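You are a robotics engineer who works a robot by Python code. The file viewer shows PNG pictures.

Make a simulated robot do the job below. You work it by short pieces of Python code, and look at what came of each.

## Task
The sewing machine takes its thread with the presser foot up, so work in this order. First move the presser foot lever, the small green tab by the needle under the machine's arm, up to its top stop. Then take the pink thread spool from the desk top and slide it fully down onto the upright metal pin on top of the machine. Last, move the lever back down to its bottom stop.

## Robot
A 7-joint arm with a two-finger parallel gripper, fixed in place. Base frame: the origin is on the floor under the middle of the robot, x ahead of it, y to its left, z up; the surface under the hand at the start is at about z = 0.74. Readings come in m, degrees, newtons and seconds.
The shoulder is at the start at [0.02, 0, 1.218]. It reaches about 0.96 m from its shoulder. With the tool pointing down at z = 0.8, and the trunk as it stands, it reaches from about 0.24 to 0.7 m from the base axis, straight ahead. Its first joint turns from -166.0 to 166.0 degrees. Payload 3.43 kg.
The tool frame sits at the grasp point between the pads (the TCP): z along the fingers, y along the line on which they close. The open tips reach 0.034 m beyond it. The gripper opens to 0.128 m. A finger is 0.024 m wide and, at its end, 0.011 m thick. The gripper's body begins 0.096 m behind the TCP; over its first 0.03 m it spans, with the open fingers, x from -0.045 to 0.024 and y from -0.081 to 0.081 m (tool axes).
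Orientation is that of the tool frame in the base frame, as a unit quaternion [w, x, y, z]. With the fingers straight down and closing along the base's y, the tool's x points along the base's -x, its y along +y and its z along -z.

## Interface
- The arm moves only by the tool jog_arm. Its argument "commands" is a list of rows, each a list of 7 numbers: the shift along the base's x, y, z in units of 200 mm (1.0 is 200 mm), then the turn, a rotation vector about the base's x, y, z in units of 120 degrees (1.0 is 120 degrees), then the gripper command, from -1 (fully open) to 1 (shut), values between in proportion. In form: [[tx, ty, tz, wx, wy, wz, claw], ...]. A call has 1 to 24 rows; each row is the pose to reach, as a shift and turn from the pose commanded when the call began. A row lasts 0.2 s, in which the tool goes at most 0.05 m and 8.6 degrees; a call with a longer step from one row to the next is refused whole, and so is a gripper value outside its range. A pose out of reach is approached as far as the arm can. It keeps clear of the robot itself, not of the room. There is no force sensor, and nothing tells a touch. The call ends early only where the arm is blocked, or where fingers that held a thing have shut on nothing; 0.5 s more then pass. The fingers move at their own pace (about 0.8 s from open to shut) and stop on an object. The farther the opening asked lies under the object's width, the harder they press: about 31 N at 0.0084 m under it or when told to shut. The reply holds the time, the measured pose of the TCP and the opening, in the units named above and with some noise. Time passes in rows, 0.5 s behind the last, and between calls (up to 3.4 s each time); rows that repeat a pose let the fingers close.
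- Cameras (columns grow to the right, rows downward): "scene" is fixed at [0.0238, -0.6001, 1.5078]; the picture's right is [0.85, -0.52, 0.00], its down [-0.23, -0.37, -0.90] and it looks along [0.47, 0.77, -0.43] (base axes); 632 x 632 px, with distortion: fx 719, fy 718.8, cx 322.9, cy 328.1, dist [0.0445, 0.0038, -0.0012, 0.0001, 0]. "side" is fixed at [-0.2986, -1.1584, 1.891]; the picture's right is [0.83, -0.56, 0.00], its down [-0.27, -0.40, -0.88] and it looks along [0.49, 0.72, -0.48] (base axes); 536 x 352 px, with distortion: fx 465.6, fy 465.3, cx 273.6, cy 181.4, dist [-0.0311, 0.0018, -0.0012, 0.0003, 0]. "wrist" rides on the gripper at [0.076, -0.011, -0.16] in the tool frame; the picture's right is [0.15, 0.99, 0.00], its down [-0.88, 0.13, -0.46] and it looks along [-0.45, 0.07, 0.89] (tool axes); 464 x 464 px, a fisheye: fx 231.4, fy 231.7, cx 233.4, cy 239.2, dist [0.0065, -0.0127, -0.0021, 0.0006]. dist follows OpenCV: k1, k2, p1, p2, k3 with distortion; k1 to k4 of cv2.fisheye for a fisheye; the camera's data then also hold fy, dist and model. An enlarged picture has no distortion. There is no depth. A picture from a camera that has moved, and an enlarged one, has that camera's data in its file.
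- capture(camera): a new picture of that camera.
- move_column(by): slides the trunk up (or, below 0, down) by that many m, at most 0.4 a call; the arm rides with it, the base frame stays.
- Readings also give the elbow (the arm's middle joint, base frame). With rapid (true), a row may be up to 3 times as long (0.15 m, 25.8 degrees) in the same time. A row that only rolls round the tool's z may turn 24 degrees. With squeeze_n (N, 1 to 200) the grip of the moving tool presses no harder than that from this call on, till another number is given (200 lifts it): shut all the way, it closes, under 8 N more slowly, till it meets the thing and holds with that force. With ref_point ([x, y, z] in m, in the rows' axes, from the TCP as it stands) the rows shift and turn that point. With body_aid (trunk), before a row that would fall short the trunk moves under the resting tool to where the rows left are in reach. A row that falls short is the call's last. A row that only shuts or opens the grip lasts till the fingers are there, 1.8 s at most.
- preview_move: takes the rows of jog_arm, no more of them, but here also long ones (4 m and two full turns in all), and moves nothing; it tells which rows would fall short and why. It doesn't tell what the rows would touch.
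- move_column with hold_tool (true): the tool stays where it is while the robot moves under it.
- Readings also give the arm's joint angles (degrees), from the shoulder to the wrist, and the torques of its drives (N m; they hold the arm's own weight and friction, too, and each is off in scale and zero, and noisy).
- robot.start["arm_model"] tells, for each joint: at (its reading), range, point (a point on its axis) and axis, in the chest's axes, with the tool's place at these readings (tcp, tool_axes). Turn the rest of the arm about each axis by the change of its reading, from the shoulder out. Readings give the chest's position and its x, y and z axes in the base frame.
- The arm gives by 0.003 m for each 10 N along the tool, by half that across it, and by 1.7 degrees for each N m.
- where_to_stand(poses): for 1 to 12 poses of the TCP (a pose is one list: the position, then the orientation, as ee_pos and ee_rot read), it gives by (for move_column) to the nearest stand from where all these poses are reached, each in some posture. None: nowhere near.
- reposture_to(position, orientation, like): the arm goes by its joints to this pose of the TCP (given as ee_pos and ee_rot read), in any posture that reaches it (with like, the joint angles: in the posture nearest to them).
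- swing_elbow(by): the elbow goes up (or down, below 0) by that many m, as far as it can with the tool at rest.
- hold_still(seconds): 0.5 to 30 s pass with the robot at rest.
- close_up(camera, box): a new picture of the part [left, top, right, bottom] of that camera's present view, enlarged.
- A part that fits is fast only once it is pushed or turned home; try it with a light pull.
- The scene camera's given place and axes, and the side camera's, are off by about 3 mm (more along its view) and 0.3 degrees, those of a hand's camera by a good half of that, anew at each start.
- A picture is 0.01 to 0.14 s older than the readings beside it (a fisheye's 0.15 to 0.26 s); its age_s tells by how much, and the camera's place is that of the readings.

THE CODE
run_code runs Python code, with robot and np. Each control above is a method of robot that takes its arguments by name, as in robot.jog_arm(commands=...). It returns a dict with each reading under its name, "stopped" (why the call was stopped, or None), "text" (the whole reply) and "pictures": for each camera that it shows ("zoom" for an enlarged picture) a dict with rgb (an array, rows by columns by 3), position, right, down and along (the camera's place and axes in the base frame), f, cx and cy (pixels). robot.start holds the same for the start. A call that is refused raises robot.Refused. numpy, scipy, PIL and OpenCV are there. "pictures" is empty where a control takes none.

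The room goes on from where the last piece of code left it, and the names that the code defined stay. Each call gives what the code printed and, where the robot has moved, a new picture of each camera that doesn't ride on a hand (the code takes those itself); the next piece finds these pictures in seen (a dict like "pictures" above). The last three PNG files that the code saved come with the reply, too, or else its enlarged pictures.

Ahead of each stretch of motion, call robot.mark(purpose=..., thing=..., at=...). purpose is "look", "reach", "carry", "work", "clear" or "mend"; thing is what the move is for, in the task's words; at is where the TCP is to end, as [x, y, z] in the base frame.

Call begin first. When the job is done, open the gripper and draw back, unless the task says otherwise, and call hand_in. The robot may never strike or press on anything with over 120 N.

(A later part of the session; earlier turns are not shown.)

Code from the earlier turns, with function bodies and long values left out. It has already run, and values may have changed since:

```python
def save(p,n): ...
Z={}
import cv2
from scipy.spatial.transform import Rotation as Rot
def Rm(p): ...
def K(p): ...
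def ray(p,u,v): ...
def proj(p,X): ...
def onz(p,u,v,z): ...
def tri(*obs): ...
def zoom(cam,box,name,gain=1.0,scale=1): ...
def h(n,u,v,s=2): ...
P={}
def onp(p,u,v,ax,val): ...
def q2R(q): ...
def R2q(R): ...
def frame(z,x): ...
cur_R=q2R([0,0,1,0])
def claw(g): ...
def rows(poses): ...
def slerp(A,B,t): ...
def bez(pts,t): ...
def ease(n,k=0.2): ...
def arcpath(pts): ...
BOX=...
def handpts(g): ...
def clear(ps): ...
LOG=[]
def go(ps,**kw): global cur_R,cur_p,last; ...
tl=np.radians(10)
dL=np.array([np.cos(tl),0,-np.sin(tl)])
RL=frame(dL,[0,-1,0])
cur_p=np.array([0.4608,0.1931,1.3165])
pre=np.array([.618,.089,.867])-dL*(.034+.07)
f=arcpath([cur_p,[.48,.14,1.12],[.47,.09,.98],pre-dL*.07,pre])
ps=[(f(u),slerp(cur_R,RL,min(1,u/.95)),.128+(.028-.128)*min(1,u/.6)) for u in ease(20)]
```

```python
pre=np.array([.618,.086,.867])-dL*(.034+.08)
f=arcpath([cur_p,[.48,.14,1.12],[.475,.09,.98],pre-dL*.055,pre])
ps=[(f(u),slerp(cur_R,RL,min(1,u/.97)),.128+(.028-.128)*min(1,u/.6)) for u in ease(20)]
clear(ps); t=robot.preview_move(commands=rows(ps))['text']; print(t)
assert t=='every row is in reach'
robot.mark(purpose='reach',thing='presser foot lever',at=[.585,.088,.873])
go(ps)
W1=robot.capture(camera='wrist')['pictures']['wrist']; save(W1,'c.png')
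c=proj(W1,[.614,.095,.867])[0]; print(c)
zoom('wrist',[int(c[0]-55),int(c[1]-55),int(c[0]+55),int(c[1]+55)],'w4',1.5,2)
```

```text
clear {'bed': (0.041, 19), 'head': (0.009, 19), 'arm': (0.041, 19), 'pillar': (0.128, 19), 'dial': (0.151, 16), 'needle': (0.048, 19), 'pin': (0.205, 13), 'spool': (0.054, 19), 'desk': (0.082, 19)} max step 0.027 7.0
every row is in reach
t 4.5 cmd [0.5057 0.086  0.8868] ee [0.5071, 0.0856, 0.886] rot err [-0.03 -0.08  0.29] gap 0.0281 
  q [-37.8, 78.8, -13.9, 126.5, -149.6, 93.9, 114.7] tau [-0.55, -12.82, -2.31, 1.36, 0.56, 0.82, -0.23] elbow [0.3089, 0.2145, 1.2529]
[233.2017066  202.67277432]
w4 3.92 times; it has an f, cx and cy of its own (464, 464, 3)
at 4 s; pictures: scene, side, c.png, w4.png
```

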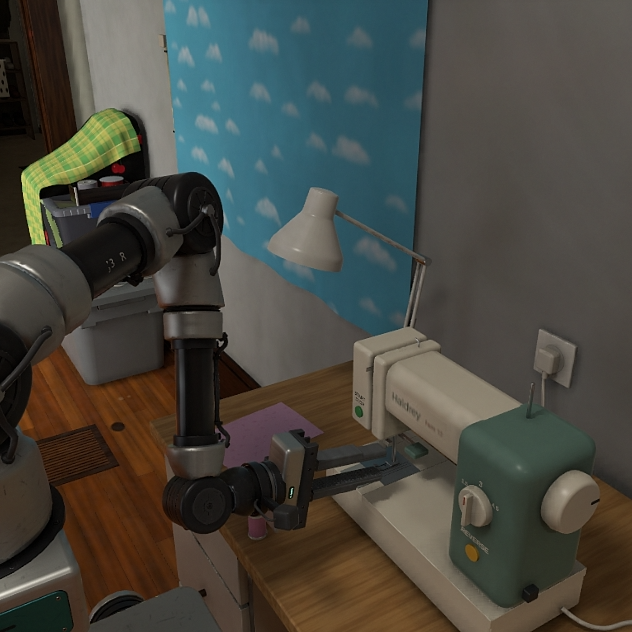

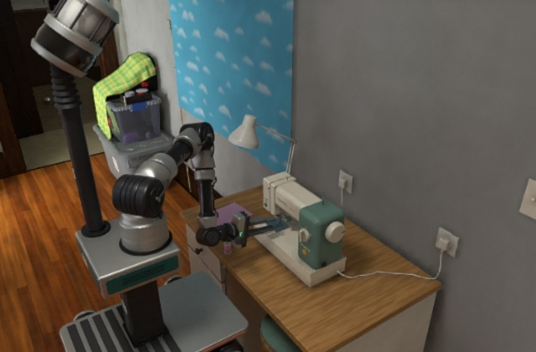

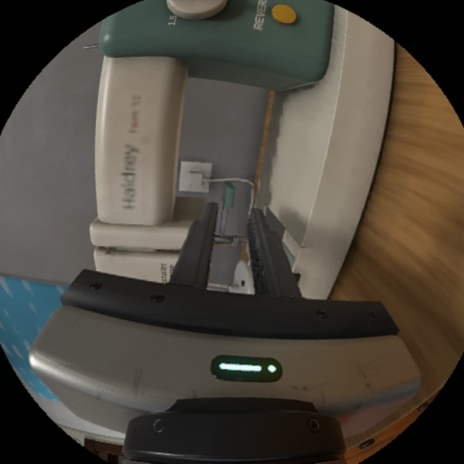

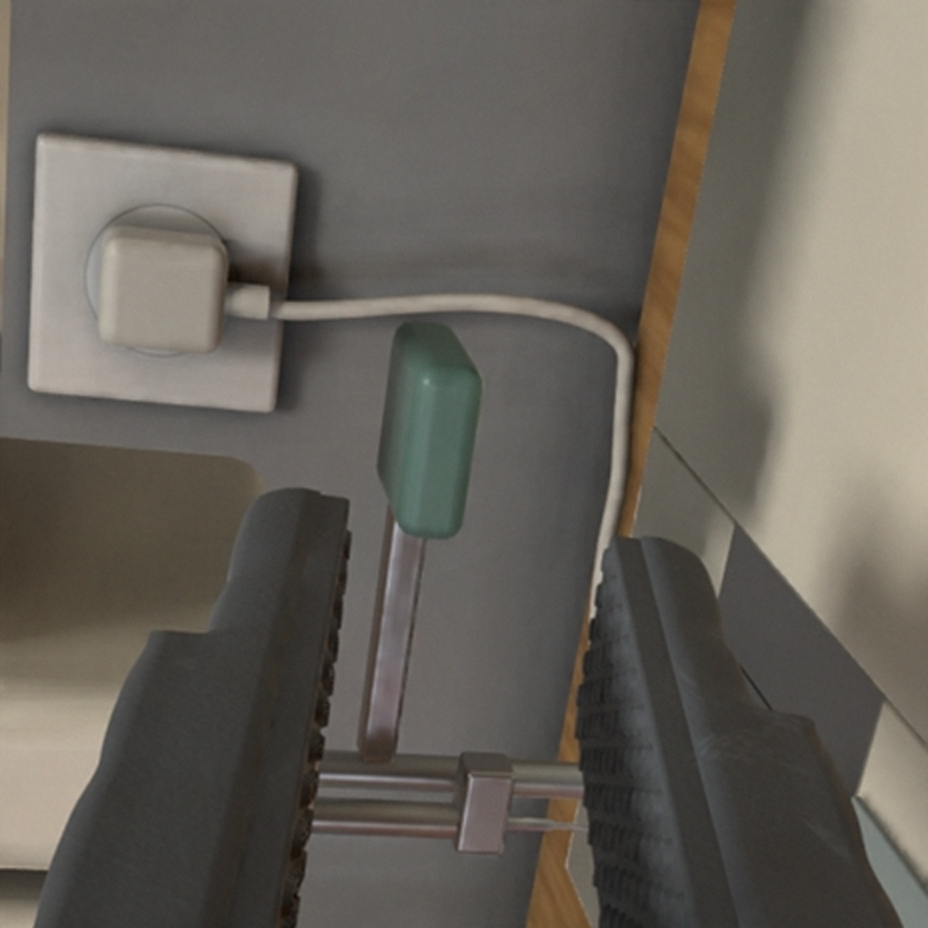

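```python
print(last['chest position'])
print('centre',tri(h('w4',429,430),h('s4',747,643)))
print('front-right-top',tri(h('w4',426,378),h('s4',714,722)))
print('front-right-bot',tri(h('w4',480,380),h('s4',715,797)))
print('front face ctr',tri(h('w4',441,458),h('s4',622,690)))
print('plateBR',tri(h('w4',736,523),h('s4',829,1010)),'plateFR',tri(h('w4',884,697),h('sl',235,452,1)))
print('rod end',onp(*h('w4',378,755),0,.61),onp(*h('w4',408,545),0,.608))
print('head back corner',onp(*h('w4',258,470),1,.111))
print('pin top', ray(W1,84,47), proj(W1,P['pintop'][0]))
zoom('wrist',[70,25,115,70],'w5',1.5,2)
zoom('scene',[375,415,445,485],'s5',1.8,scale=1)
```

```text
[-0.0002, -0.0009, 1.2179]
centre (array([0.6046, 0.0833, 0.8766]), [0.0008, 0.0008])
front-right-top (array([0.5921, 0.0722, 0.8803]), [0.0006, 0.0006])
front-right-bot (array([0.5925, 0.0719, 0.8729]), [0.0006, 0.0006])
front face ctr (array([0.5915, 0.0831, 0.8769]), [0.0007, 0.0007])
plateBR (array([0.633 , 0.1028, 0.8157]), [0.0006, 0.0006]) plateFR (array([0.5621, 0.1015, 0.8169]), [0.0005, 0.0005])
rod end [0.61   0.1388 0.8757] [0.608  0.1018 0.8761]
head back corner [0.6647 0.111  0.8939]
pin top (array([0.3525, 0.0071, 0.9261]), array([ 0.83966852, -0.30477282,  0.44952232])) [[83.56060722 46.81330874]]
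w5 1.40 times; it has an f, cx and cy of its own (464, 464, 3)
s5 9.04 times; it has an f, cx and cy of its own (632, 632, 3)
at 4 s; pictures: w5.png, s5.png
```

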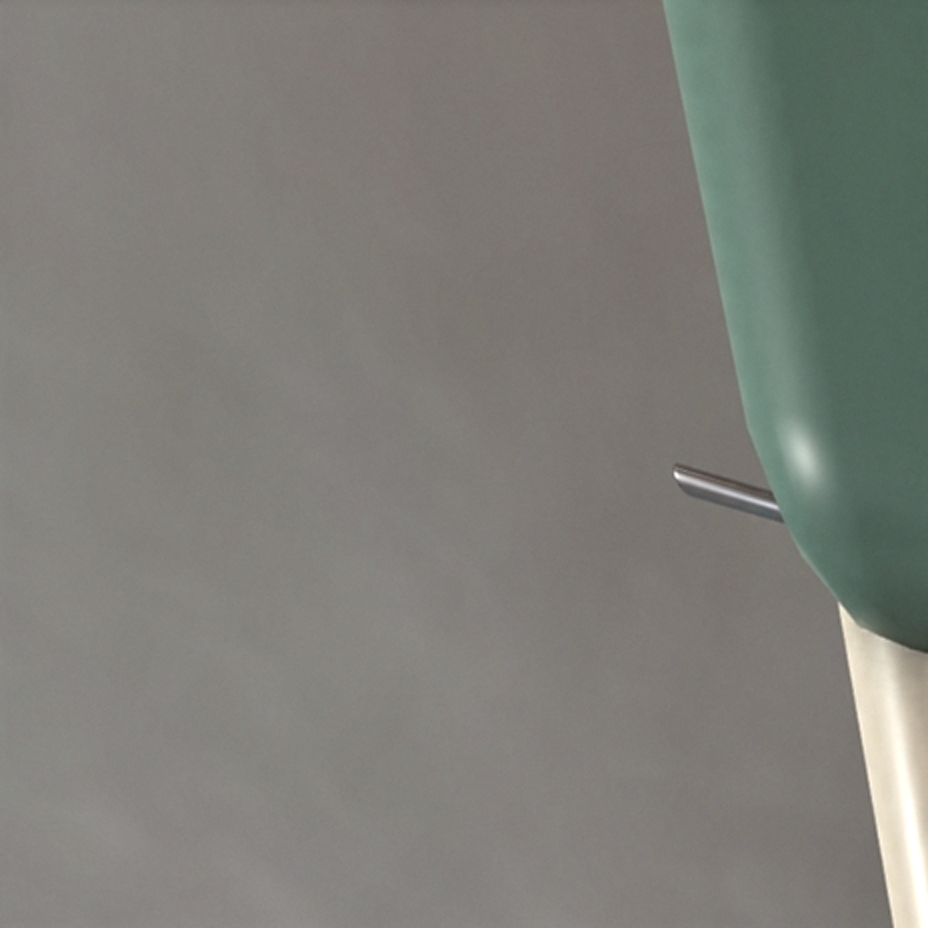

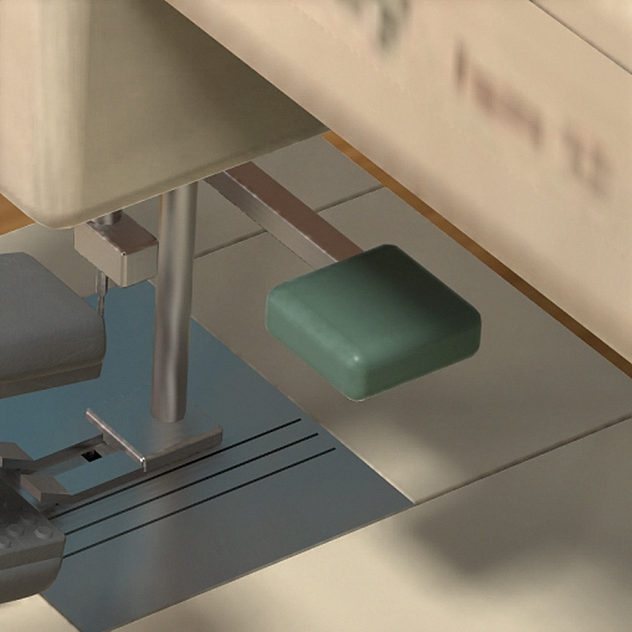

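```python
def tip(x,y,z): return np.array([x,y,z])-dL*.034
G=.028
a=tip(.611,.083,.8785)
robot.mark(purpose='reach',thing='presser foot lever',at=list(a))
p0=cur_p.copy()
f=arcpath([p0,(p0+a)/2+[0,-.001,.002],a])
go([(f(u),RL,G) for u in ease(7,.3)])
def wz(name,X,hw=50,gain=1.5,scale=2):
    w=robot.capture(camera='wrist')['pictures']['wrist']; c=proj(w,X)[0]
    return zoom('wrist',[int(c[0]-hw),int(c[1]-hw),int(c[0]+hw),int(c[1]+hw)],name,gain,scale)
zoom('wrist',[170,175,320,325],'w6',1.5,2)
b=tip(.611,.083,.891)
robot.mark(purpose='work',thing='presser foot lever',at=list(tip(.611,.083,.897)))
go([(a+(b-a)*u,RL,G) for u in ease(5,.3)])
zoom('wrist',[170,175,320,325],'w7',1.5,2)
zoom('scene',[375,415,445,485],'s6',1.8,scale=1)
```

```text
t 6.4 cmd [0.5775 0.083  0.8844] ee [0.5788, 0.0821, 0.8818] rot err [0.02 0.1  0.23] gap 0.0281 
  q [-34.6, 77.9, -17.5, 116.8, -154.6, 84.3, 111.9] tau [-0.27, -13.63, -3.49, -0.76, 0.37, 0.88, -0.13] elbow [0.3233, 0.1897, 1.2624]
w6 2.83 times; it has an f, cx and cy of its own (464, 464, 3)
t 7.8 cmd [0.5775 0.083  0.8969] ee [0.577, 0.0822, 0.8937] rot err [-0.03  0.5   0.29] gap 0.0293 
  q [-34.8, 75.8, -17.8, 118.5, -155.2, 83.7, 111.8] tau [-1.26, -16.95, -5.09, -2.08, 1.55, 2.59, -0.13] elbow [0.3184, 0.1936, 1.2748]
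w7 2.83 times; it has an f, cx and cy of its own (464, 464, 3)
s6 9.04 times; it has an f, cx and cy of its own (632, 632, 3)
at 8 s; pictures: scene, side, w6.png, w7.png, s6.png
```

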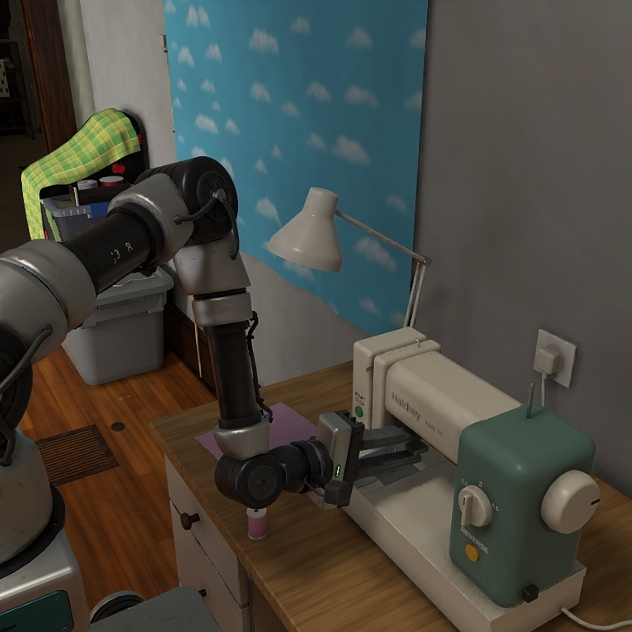

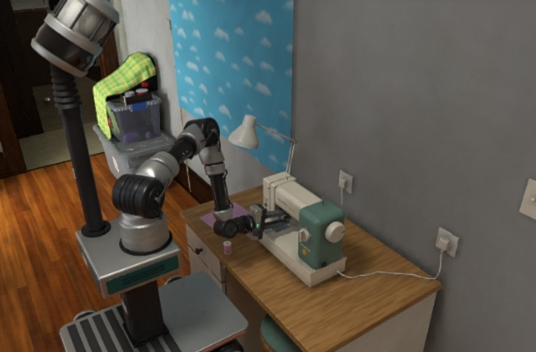

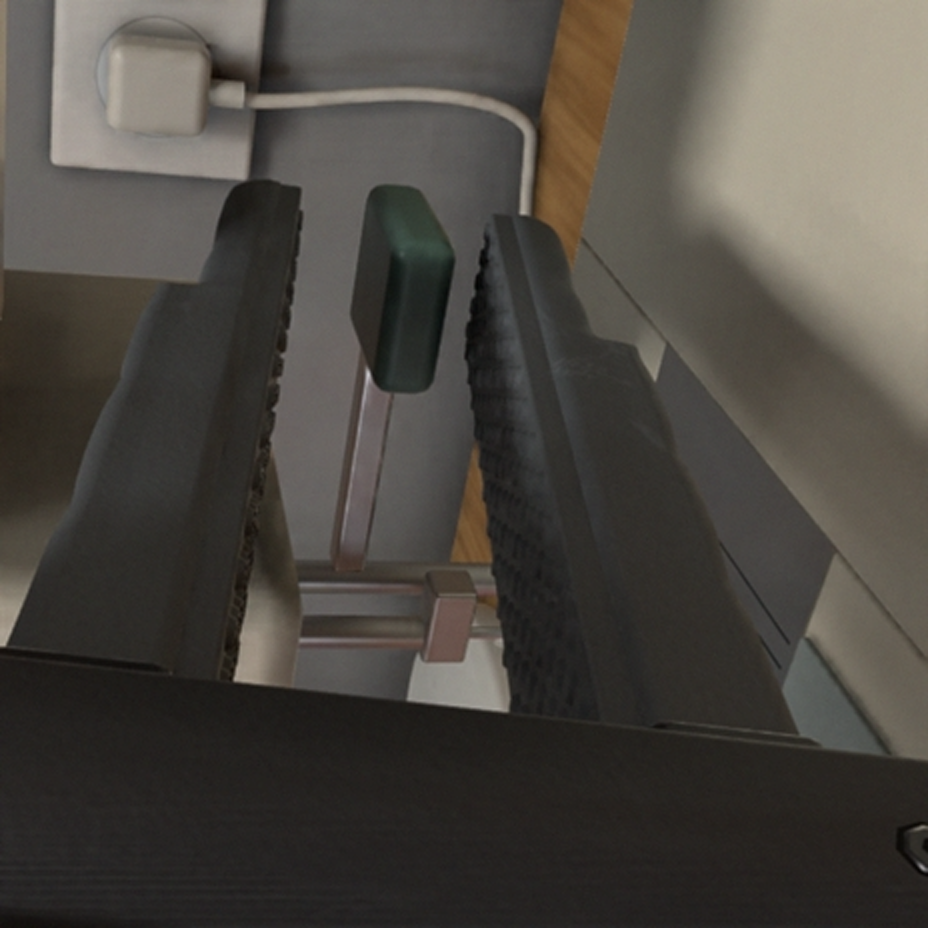

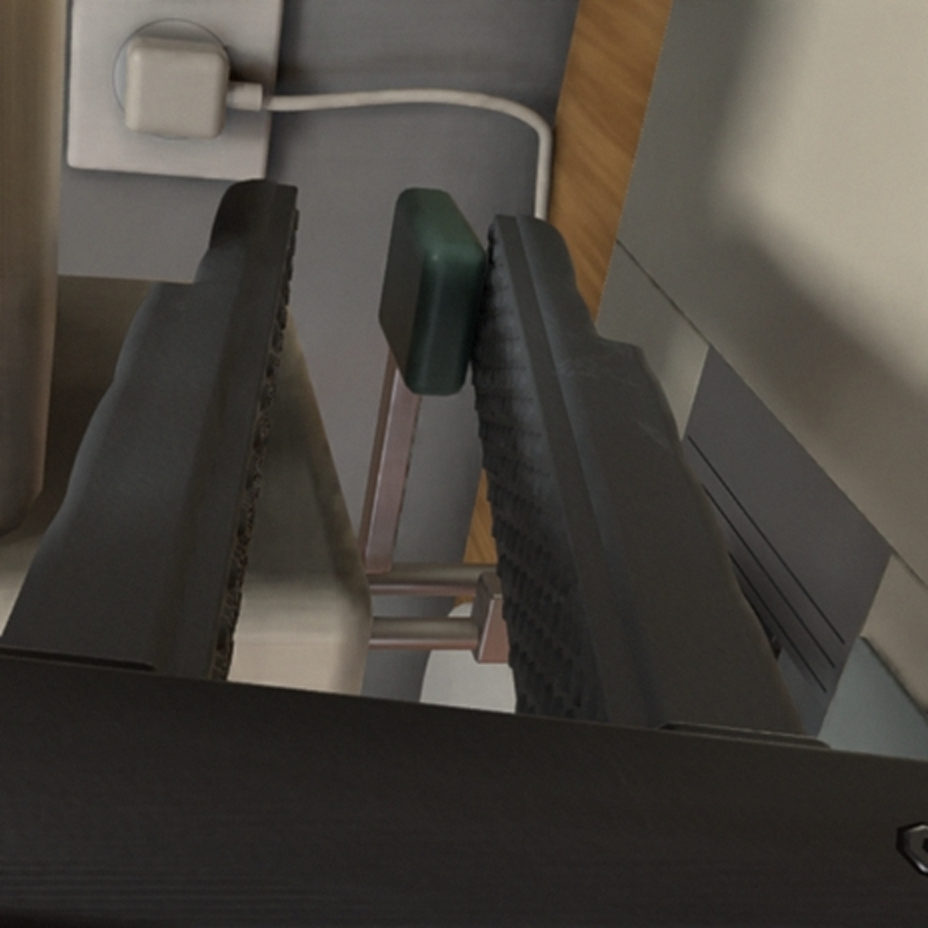

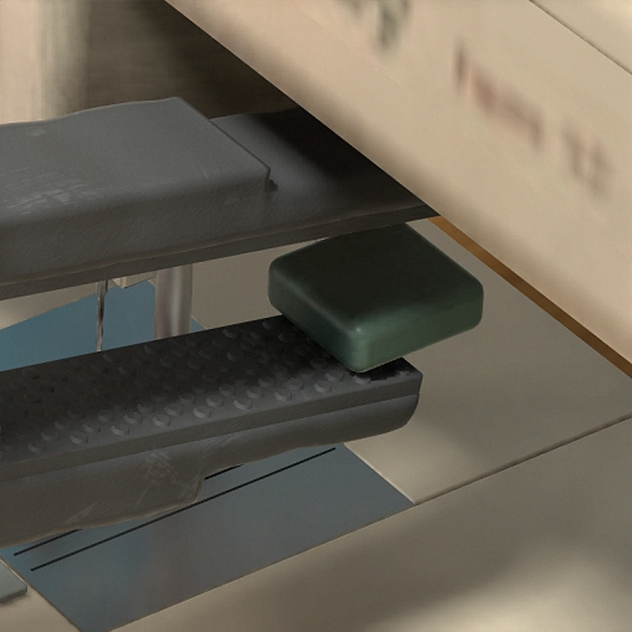

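```python
def tabz(p):
    # lowest green pixel row along right face bottom edge, via height scan
    im=np.asarray(p['rgb']).astype(float); g=(im[...,1]-im[...,0])/(im.sum(2)+10)
    g=cv2.GaussianBlur(g,(0,0),1.2)
    out=[]
    for u in (430,445,460):
        col=g[150:460,u]; idx=np.where(col>0.03)[0]; out.append(int(idx.max()+150))
    return out
print(tabz(Z['s5']),tabz(Z['s6']), 'px/mm',proj(Z['s5'],[.61,.07,.873])-proj(Z['s5'],[.61,.07,.872]))
a=cur_p.copy(); b=tip(.611,.083,.897)
go([(a+(b-a)*u,RL,G) for u in ease(3,.3)])
zoom('wrist',[170,175,320,325],'w7',1.5,2)
print(tabz(zoom('scene',[375,415,445,485],'s7',1.8,scale=1)))
```

```text
[370, 364, 358] [343, 337, 331] px/mm [[ 0.37571091 -5.01543524]]
t 8.7 cmd [0.5775 0.083  0.9029] ee [0.5793, 0.0825, 0.8992] rot err [-0.03  0.5   0.29] gap 0.03 
  q [-34.9, 74.9, -18.0, 119.3, -155.5, 83.5, 111.8] tau [-1.61, -17.35, -5.73, -3.2, 1.74, 3.12, -0.16] elbow [0.3164, 0.1979, 1.2771]
w7 2.83 times; it has an f, cx and cy of its own (464, 464, 3)
s7 9.04 times; it has an f, cx and cy of its own (632, 632, 3)
[318, 311, 305]
at 9 s; pictures: scene, side, w7.png, s7.png
```

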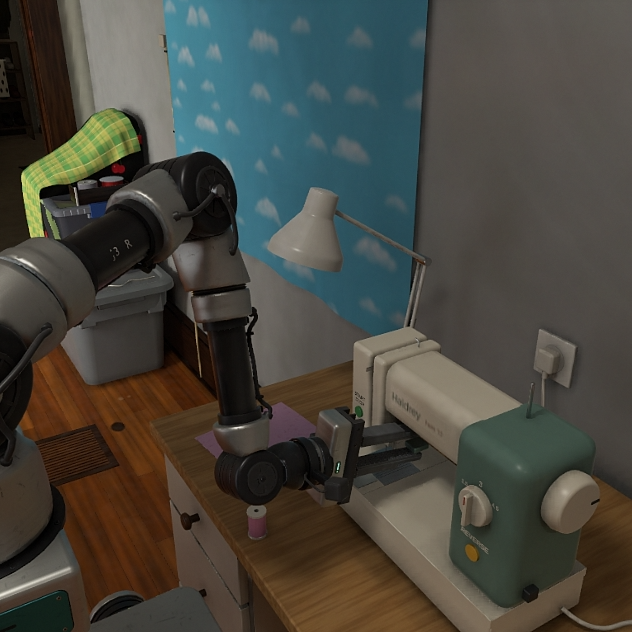

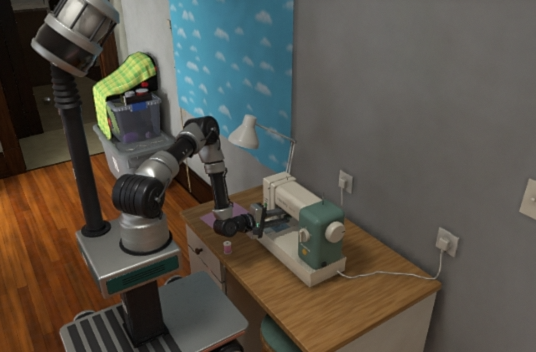

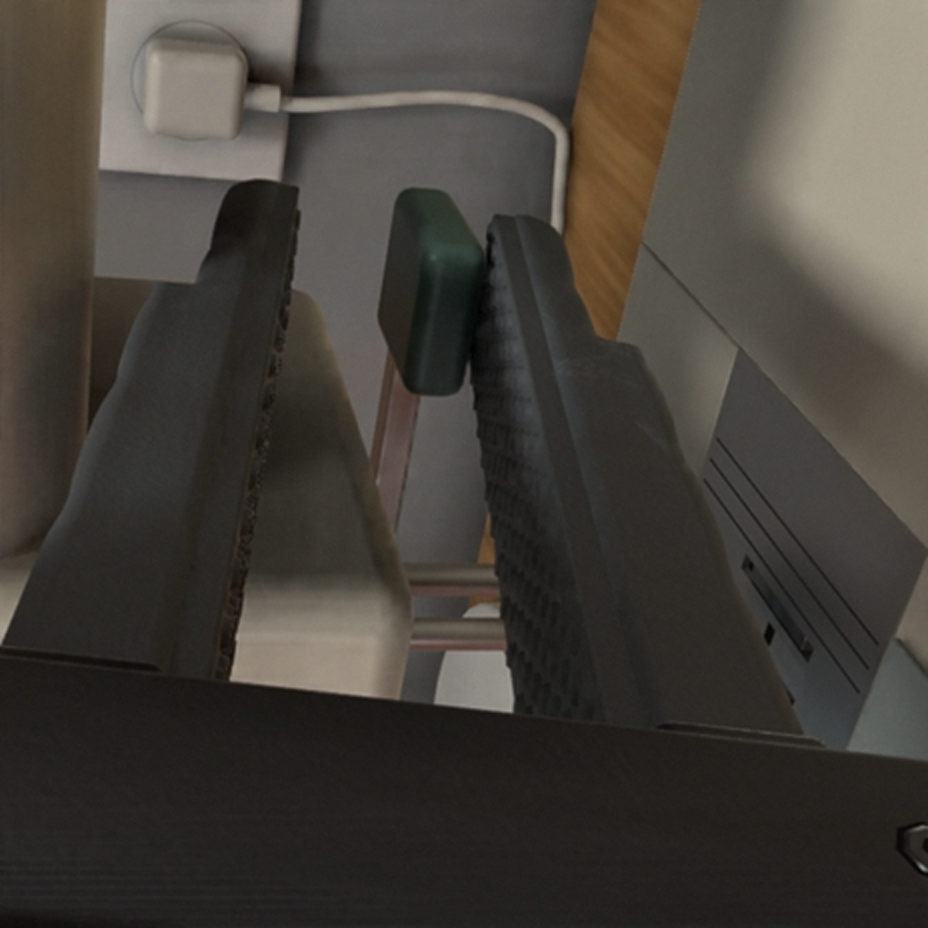

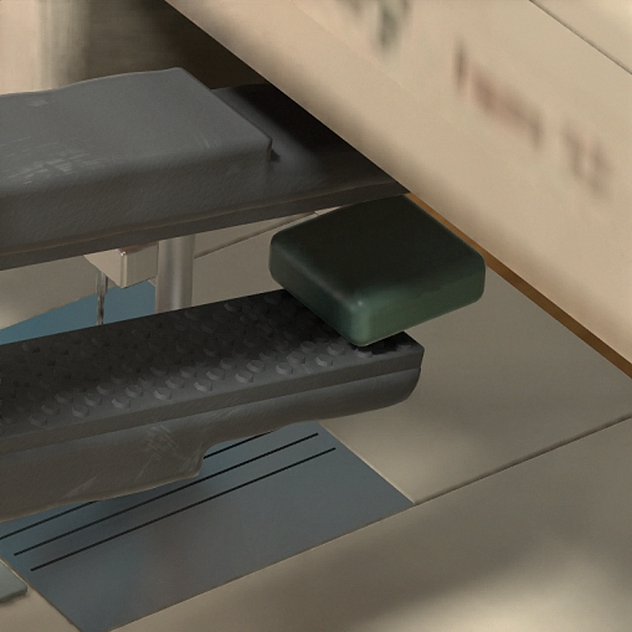

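```python
print('arm underside',[onp(*h('w7',97,250),0,x) for x in (.57,.6,.65)],[onp(*h('w6',4,200),0,x) for x in (.57,.6,.65)])
a=cur_p.copy(); b=tip(.611,.083,.902)
go([(a+(b-a)*u,RL,G) for u in ease(3,.3)])
zoom('wrist',[150,175,300,325],'w8',1.5,2)
print(tabz(zoom('scene',[375,415,445,485],'s8',1.8,scale=1)))
```

```text
arm underside [array([0.57  , 0.066 , 0.9386]), array([0.6   , 0.0783, 0.9383]), array([0.65  , 0.0989, 0.9378])] [array([0.57  , 0.06  , 0.9322]), array([0.6   , 0.0712, 0.9343]), array([0.65  , 0.0899, 0.9379])]
t 9.7 cmd [0.5775 0.083  0.9079] ee [0.5777, 0.0828, 0.9004] rot err [-0.04  1.07  0.18] gap 0.0321 
  q [-34.9, 74.3, -18.1, 119.8, -155.9, 83.0, 111.7] tau [0.21, -22.09, -9.02, -7.38, 3.99, 5.48, -0.23] elbow [0.3195, 0.1946, 1.2833]
w8 2.84 times; it has an f, cx and cy of its own (464, 464, 3)
s8 9.04 times; it has an f, cx and cy of its own (632, 632, 3)
[318, 311, 305]
at 10 s; pictures: scene, side, w8.png, s8.png
```

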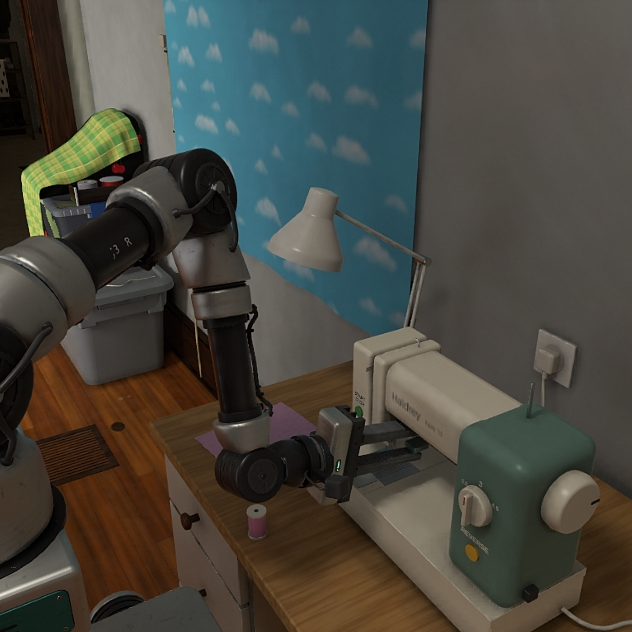

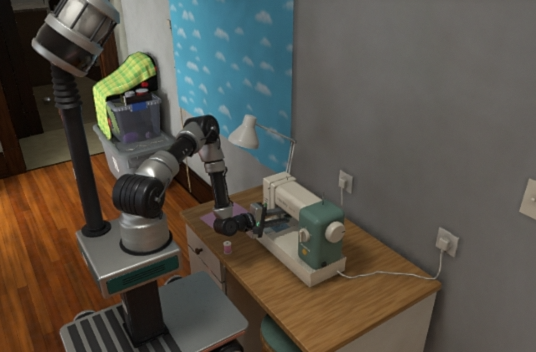

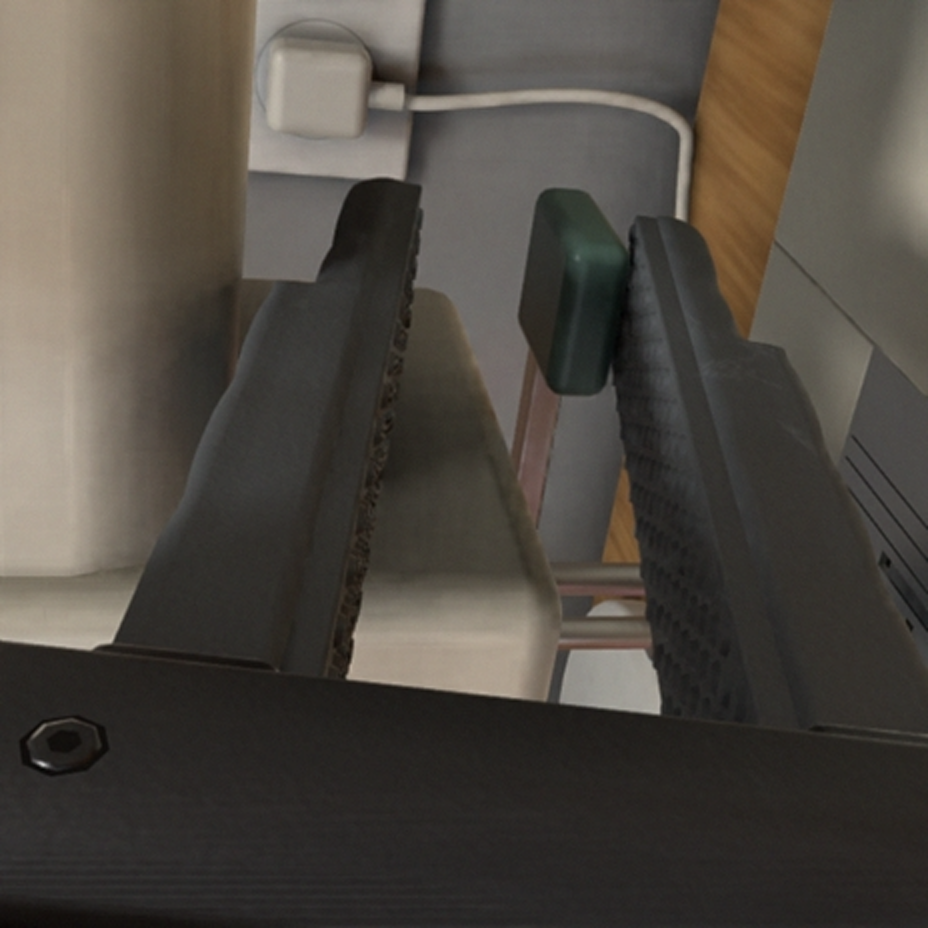

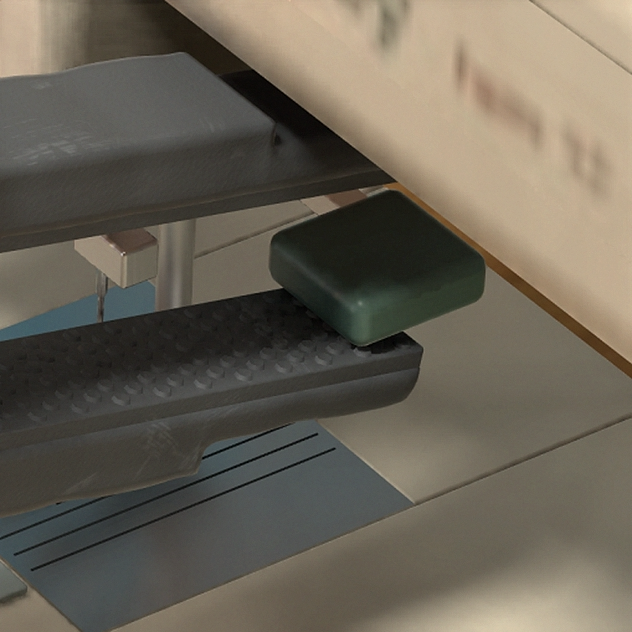

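```python
AM=robot.start['arm_model']
def fk(q,chest=(0,-.0009,1.218)):
    R=Rot.identity(); t=np.zeros(3); ax=[];pt=[]
    for i in range(7):
        a=R.apply(AM['axis'][i]); p=R.apply(AM['point'][i])+t; ax.append(a);pt.append(p)
        Ri=Rot.from_rotvec(a*np.radians(q[i]-AM['at'][i])); R=Ri*R; t=Ri.apply(t-p)+p
    tcp=R.apply(AM['tcp'])+t
    J=np.array([np.r_[np.cross(a,tcp-p),a] for a,p in zip(ax,pt)]).T
    return tcp+chest,R*Rot.from_matrix(np.array(AM['tool_axes']).T),J
def sim(q,ps):
    q=np.array(q,float);out=[];rg=np.array(AM['range'])
    for p,R,g in ps:
        for k in range(40):
            x,Rx,J=fk(q); e=np.r_[p-x,(R*Rx.inv()).as_rotvec()]
            q=np.clip(q+np.degrees(J.T@np.linalg.solve(J@J.T+1e-4*np.eye(6),e))*.3,rg[:,0],rg[:,1])
        out.append(q.round())
    return np.array(out)
def sm(u,a,b): t=np.clip((u-a)/(b-a),0,1); return t
SP=np.array([.3865,.1855,.7865])
out0=tip(.611,.083,.890); out1=out0-dL*.07
for xs in ([0,-1,0],[.5,-1,0],[-.5,-1,0]):
    RS=frame([0,0,-1],xs); up=np.array([SP[0],SP[1],.855])
    f=arcpath([out1,out1-dL*.08,up+[0,-.01,.08],up])
    ps=[(out0,RL,G)]+[(out0+(out1-out0)*u,RL,G) for u in (.3,.65,1)]+[(f(u),slerp(RL,RS,u),.06) for u in ease(14)]
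    f=arcpath([up,up+[0,0,.35],[.55,-.05,1.2],[.628,-.093,1.16]])
    ps2=[(f(u),RS,.06) for u in ease(14)]
    print(xs,robot.preview_move(commands=rows(ps+ps2[3::2]))['text']); print(sim(last['joint angles'],ps+ps2)[::2])
```

```text
[0, -1, 0] every row is in reach
[[ -35.   76.  -18.  118. -155.   84.  111.]
 [ -37.   75.  -16.  126. -152.   90.  113.]
 [ -38.   74.  -14.  131. -151.   92.  114.]
 [ -39.   65.  -14.  139. -156.   81.  112.]
 [ -39.   53.  -13.  144. -160.   63.  109.]
 [ -40.   43.  -12.  143. -160.   41.  105.]
 [ -41.   39.  -11.  138. -159.   20.  102.]
 [ -38.   41.  -10.  129. -159.    1.  101.]
 [ -34.   46.   -7.  120. -160.  -13.  100.]
 [ -34.   45.   -8.  119. -161.  -17.  100.]
 [ -37.   34.  -13.  121. -164.  -27.  102.]
 [ -44.   24.  -26.  119. -164.  -41.   98.]
 [ -46.   20.  -38.  111. -164.  -54.   91.]
 [ -37.   24.  -41.   99. -163.  -64.   81.]
 [ -23.   33.  -40.   83. -158.  -72.   71.]
 [ -12.   44.  -38.   66. -154.  -78.   67.]]
[0.5, -1, 0] would fall short: row 9, 10, 11 (row 9: joint 5 at its end (1 is at the shoulder); short by 0.019 m and 7.0 degrees; another posture of the arm reaches the last pose; with body_aid the robot looks for a place from which the rows are in reach)
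[[ -35.   76.  -18.  118. -155.   84.  111.]
 [ -37.   75.  -16.  126. -152.   90.  113.]
 [ -38.   74.  -15.  131. -152.   92.  114.]
 [ -40.   66.  -17.  139. -160.   83.  112.]
 [ -40.   54.  -17.  145. -164.   66.  105.]
 [ -27.   42.   -3.  145. -164.   46.   88.]
 [ -28.   38.   -1.  139. -163.   24.   80.]
 [ -32.   40.   -4.  130. -161.    3.   77.]
 [ -32.   46.   -6.  120. -163.  -12.   76.]
 [ -33.   45.   -7.  119. -163.  -17.   76.]
 [ -37.   34.  -13.  121. -164.  -27.   75.]
 [ -44.   24.  -26.  119. -164.  -41.   72.]
 [ -46.   20.  -38.  111. -164.  -54.   64.]
 [ -37.   24.  -41.   99. -163.  -64.   54.]
 [ -23.   33.  -40.   83. -158.  -72.   45.]
 [ -12.   44.  -38.   66. -154.  -78.   41.]]
[-0.5, -1, 0] every row is in reach
[[ -35.   76.  -18.  118. -155.   84.  111.]
 [ -37.   75.  -16.  126. -152.   90.  113.]
 [ -38.   74.  -14.  131. -151.   92.  114.]
 [ -38.   64.  -11.  138. -152.   80.  113.]
 [ -37.   52.   -8.  142. -151.   62.  110.]
 [ -38.   42.   -6.  141. -145.   41.  106.]
 [ -40.   39.   -8.  136. -136.   19.   99.]
 [ -47.   42.  -17.  128. -129.   -3.   96.]
 [ -46.   49.  -21.  120. -130.  -19.  100.]
 [ -47.   48.  -23.  119. -131.  -23.  101.]
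 [ -54.   38.  -33.  121. -140.  -32.  108.]
 [ -59.   29.  -44.  119. -151.  -44.  113.]
 [ -56.   23.  -50.  111. -158.  -56.  112.]
 [ -44.   26.  -51.   99. -158.  -66.  103.]
 [ -28.   36.  -48.   83. -153.  -74.   94.]
 [ -15.   46.  -45.   66. -149.  -80.   91.]]
at 10 s; pictures: scene, side
```

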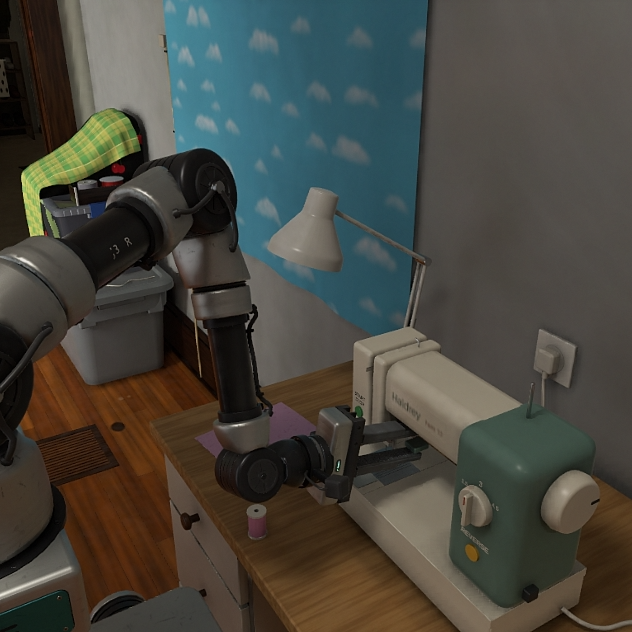

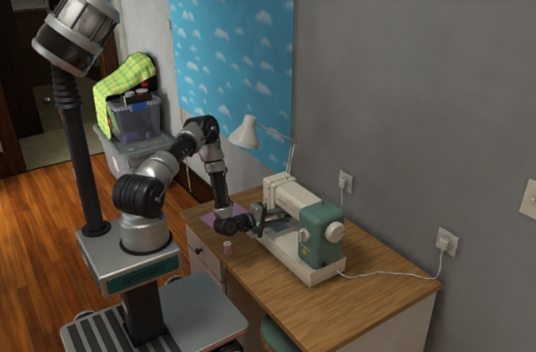

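```python
RS=frame([0,0,-1],[0,-1,0]); up=np.array([SP[0],SP[1],.85])
out0=tip(.611,.083,.889); out1=out0-dL*.065
ps1=[((cur_p+out0)/2,RL,G),(out0,RL,G)]+[(out0+(out1-out0)*u,RL,G) for u in (.12,.38,.69,1)]
f=arcpath([out1,out1-dL*.08,up+[0,-.01,.075],up])
n=14; tt=(np.arange(n)+.5)/n; v=np.minimum(1,(1-tt)/.25+.1); U=np.cumsum(v)/v.sum()
ps2=[(f(u),slerp(RL,RS,u),G+(.06-G)*sm(u,.2,.7)) for u in U]
ps=ps1+ps2
clear(ps); clear(ps[6:]); t=robot.preview_move(commands=rows(ps))['text']; print(t); assert t=='every row is in reach'
robot.mark(purpose='reach',thing='pink thread spool',at=[SP[0],SP[1],.794])
go(ps)
print(tabz(zoom('scene',[375,415,445,485],'s8',1.8,scale=1)))
wz('w9',SP,40)
zoom('scene',[205,450,310,555],'s9',1.5,2)
```

```text
clear {'bed': (0.049, 1), 'head': (0.012, 5), 'arm': (0.008, 0), 'pillar': (0.11, 0), 'dial': (0.095, 1), 'needle': (0.039, 0), 'pin': (0.188, 0), 'spool': (0.032, 19), 'desk': (0.074, 19)} max step 0.02 6.4
clear {'bed': (0.06, 0), 'head': (0.013, 0), 'arm': (0.031, 0), 'pillar': (0.126, 0), 'dial': (0.151, 0), 'needle': (0.057, 0), 'pin': (0.206, 0), 'spool': (0.032, 13), 'desk': (0.074, 13)} max step 0.08 6.4
every row is in reach
t 14.3 cmd [0.3865 0.1855 0.85  ] ee [0.3882, 0.1837, 0.8499] rot err [-0.24  0.08 -0.16] gap 0.0605 
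  q [-39.7, 49.3, -14.7, 117.8, -141.1, -17.6, 82.7] tau [-0.86, -12.62, -1.01, -3.74, -0.15, 0.17, -0.26] elbow [0.253, 0.1817, 1.427]
s8 9.04 times; it has an f, cx and cy of its own (632, 632, 3)
[317, 311, 305]
w9 5.54 times; it has an f, cx and cy of its own (464, 464, 3)
s9 6.03 times; it has an f, cx and cy of its own (632, 632, 3)
at 14 s; pictures: scene, side, s8.png, w9.png, s9.png
```

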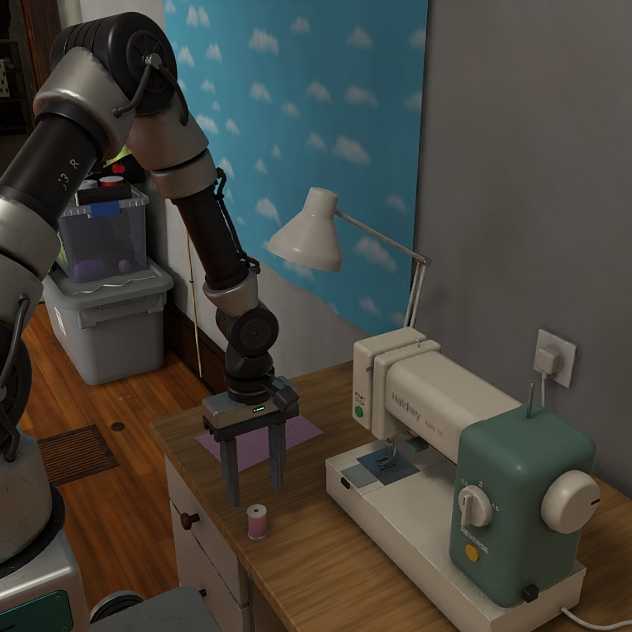

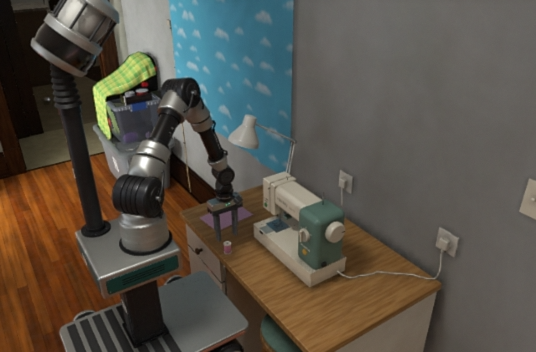

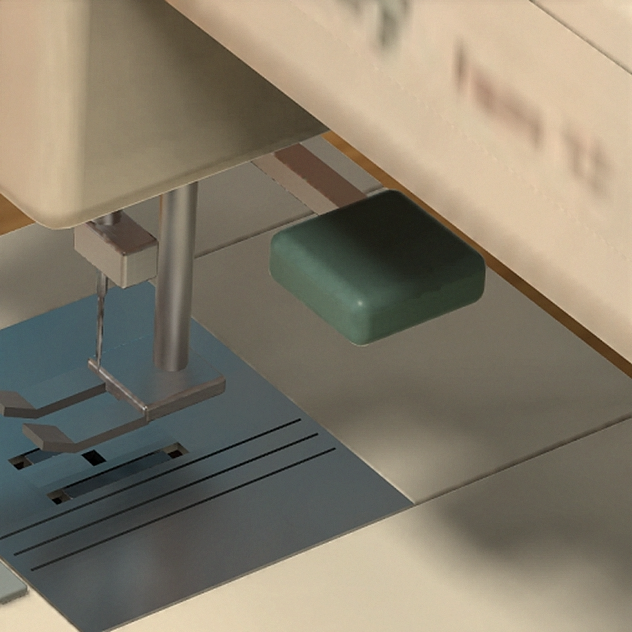

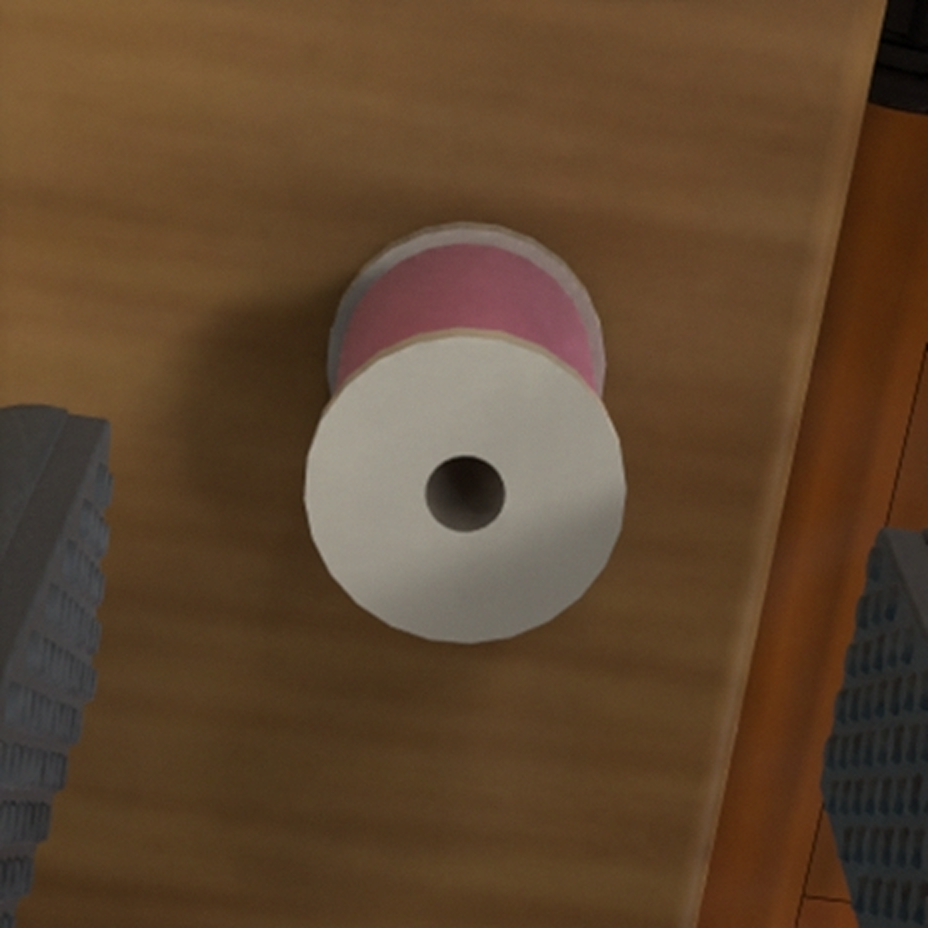

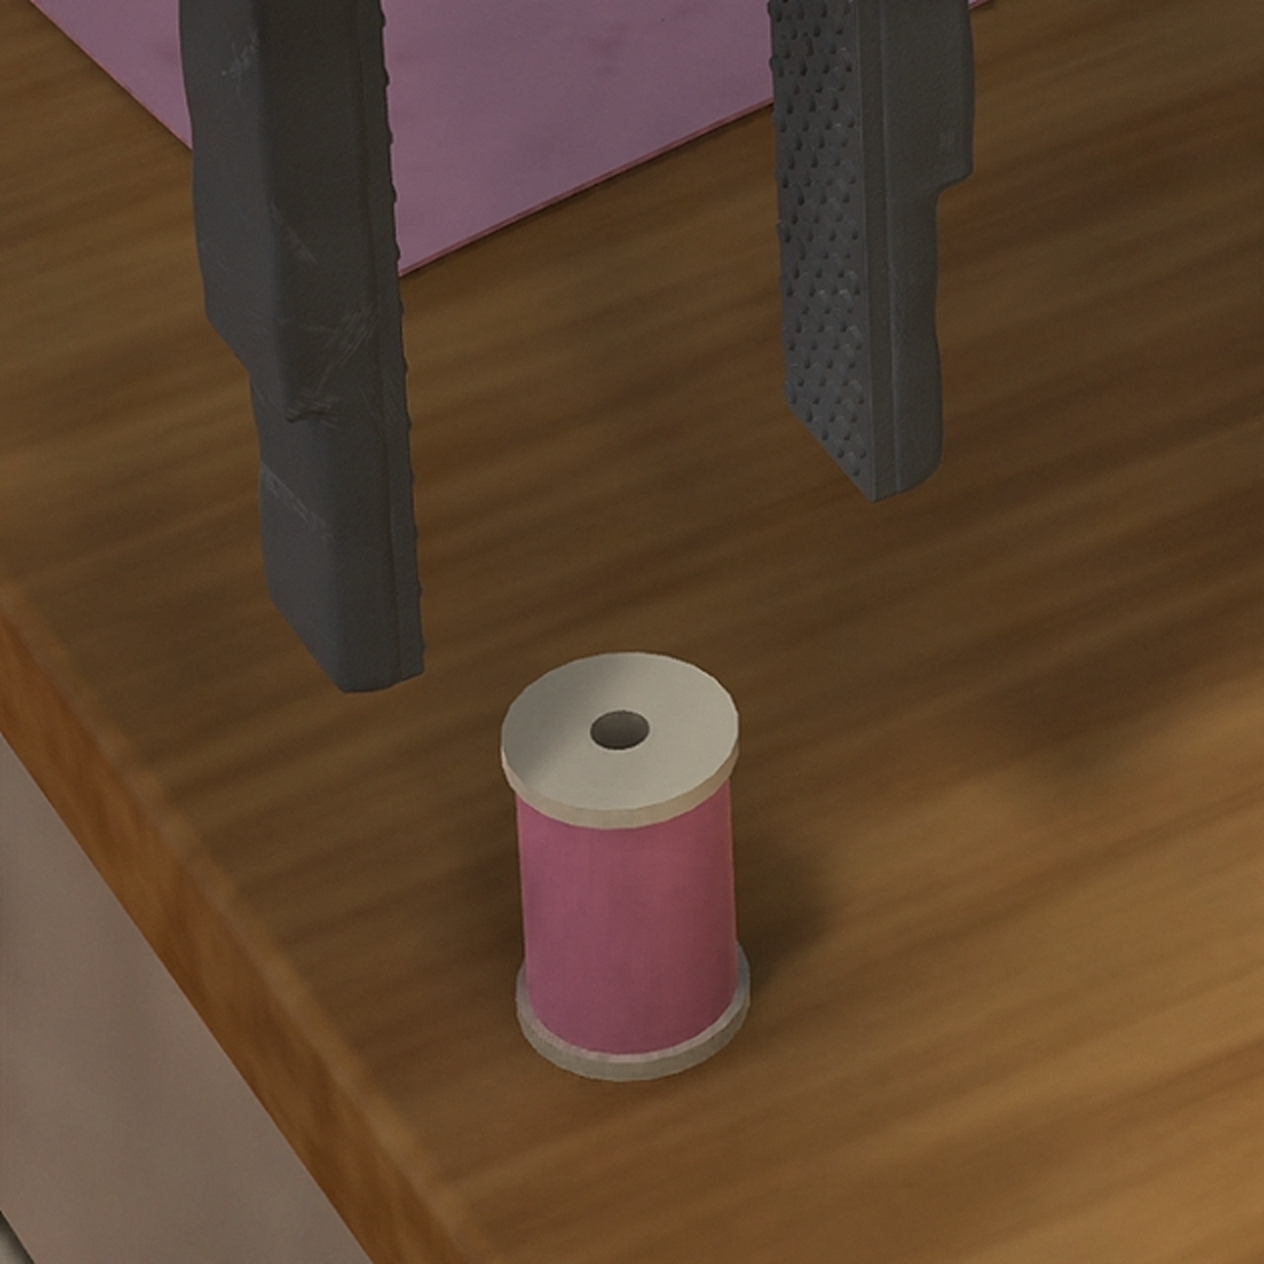

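```python
print('spool',tri(h('w9',465.5,493.5),h('s9',620,730)), tri(h('w9',465.5,493.5),h('w3',459.5,501.5)))
A_=tri(h('w9',108,419),h('s9',875,501));B_=tri(h('w9',885,529),h('s9',423,671)); print(A_,B_,(A_[0]+B_[0])/2)
print('dia',np.linalg.norm(onz(*h('w9',305,490),.787)-onz(*h('w9',626,490),.787)),'hole',np.linalg.norm(onz(*h('w9',425,493),.787)-onz(*h('w9',506,493),.787)))
print('pin dia',np.linalg.norm(onz(*h('s2',320.5,138,1),1.074)-onz(*h('s2',344.5,140,1),1.074)))
print('spool bottom',tri(h('w9',467,358),h('s9',633,1000)))
print(Z['w9']['position'],RS.apply([.076,-.011,-.16])+cur_p)
```

```text
spool (array([0.3869, 0.1864, 0.786 ]), [0.0003, 0.0003]) (array([0.3874, 0.1858, 0.787 ]), [0.0002, 0.0002])
(array([0.4167, 0.1731, 0.8186]), [0.0001, 0.0001]) (array([0.3552, 0.1736, 0.818 ]), [0.0003, 0.0003]) [0.38595 0.17335 0.8183 ]
dia 0.029249673752795233 hole 0.007384844591547272
pin dia 0.004621827709043433
spool bottom (array([0.3868, 0.1862, 0.7425]), [0.0004, 0.0004])
[0.3974 0.1097 1.0103] [0.3975 0.1095 1.01  ]
at 14 s; pictures: none, as the robot has not moved
```

```python
a=cur_p.copy(); b=np.array([.3872,.1862,.787])
robot.mark(purpose='reach',thing='pink thread spool',at=list(b))
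ps=[(a+(b-a)*u,RS,.06-.016*u) for u in ease(6,.3)]+[(b,RS,0)]
go(ps,squeeze_n=15)
zoom('wrist',[185,180,305,300],'w10',1.5,2)
zoom('scene',[205,450,310,555],'s10',1.5,2)
```

```text
t 17.1 cmd [0.3872 0.1862 0.787 ] ee [0.3864, 0.1864, 0.7864] rot err [ 0.08 -0.24 -0.16] gap 0.0293 
  q [-34.6, 58.5, -8.5, 113.7, -136.9, -10.7, 77.8] tau [-0.96, -13.52, -0.94, -3.01, -0.16, -0.02, -0.11] elbow [0.2898, 0.181, 1.3776]
w10 3.66 times; it has an f, cx and cy of its own (464, 464, 3)
s10 6.03 times; it has an f, cx and cy of its own (632, 632, 3)
at 17 s; pictures: scene, side, w10.png, s10.png
```

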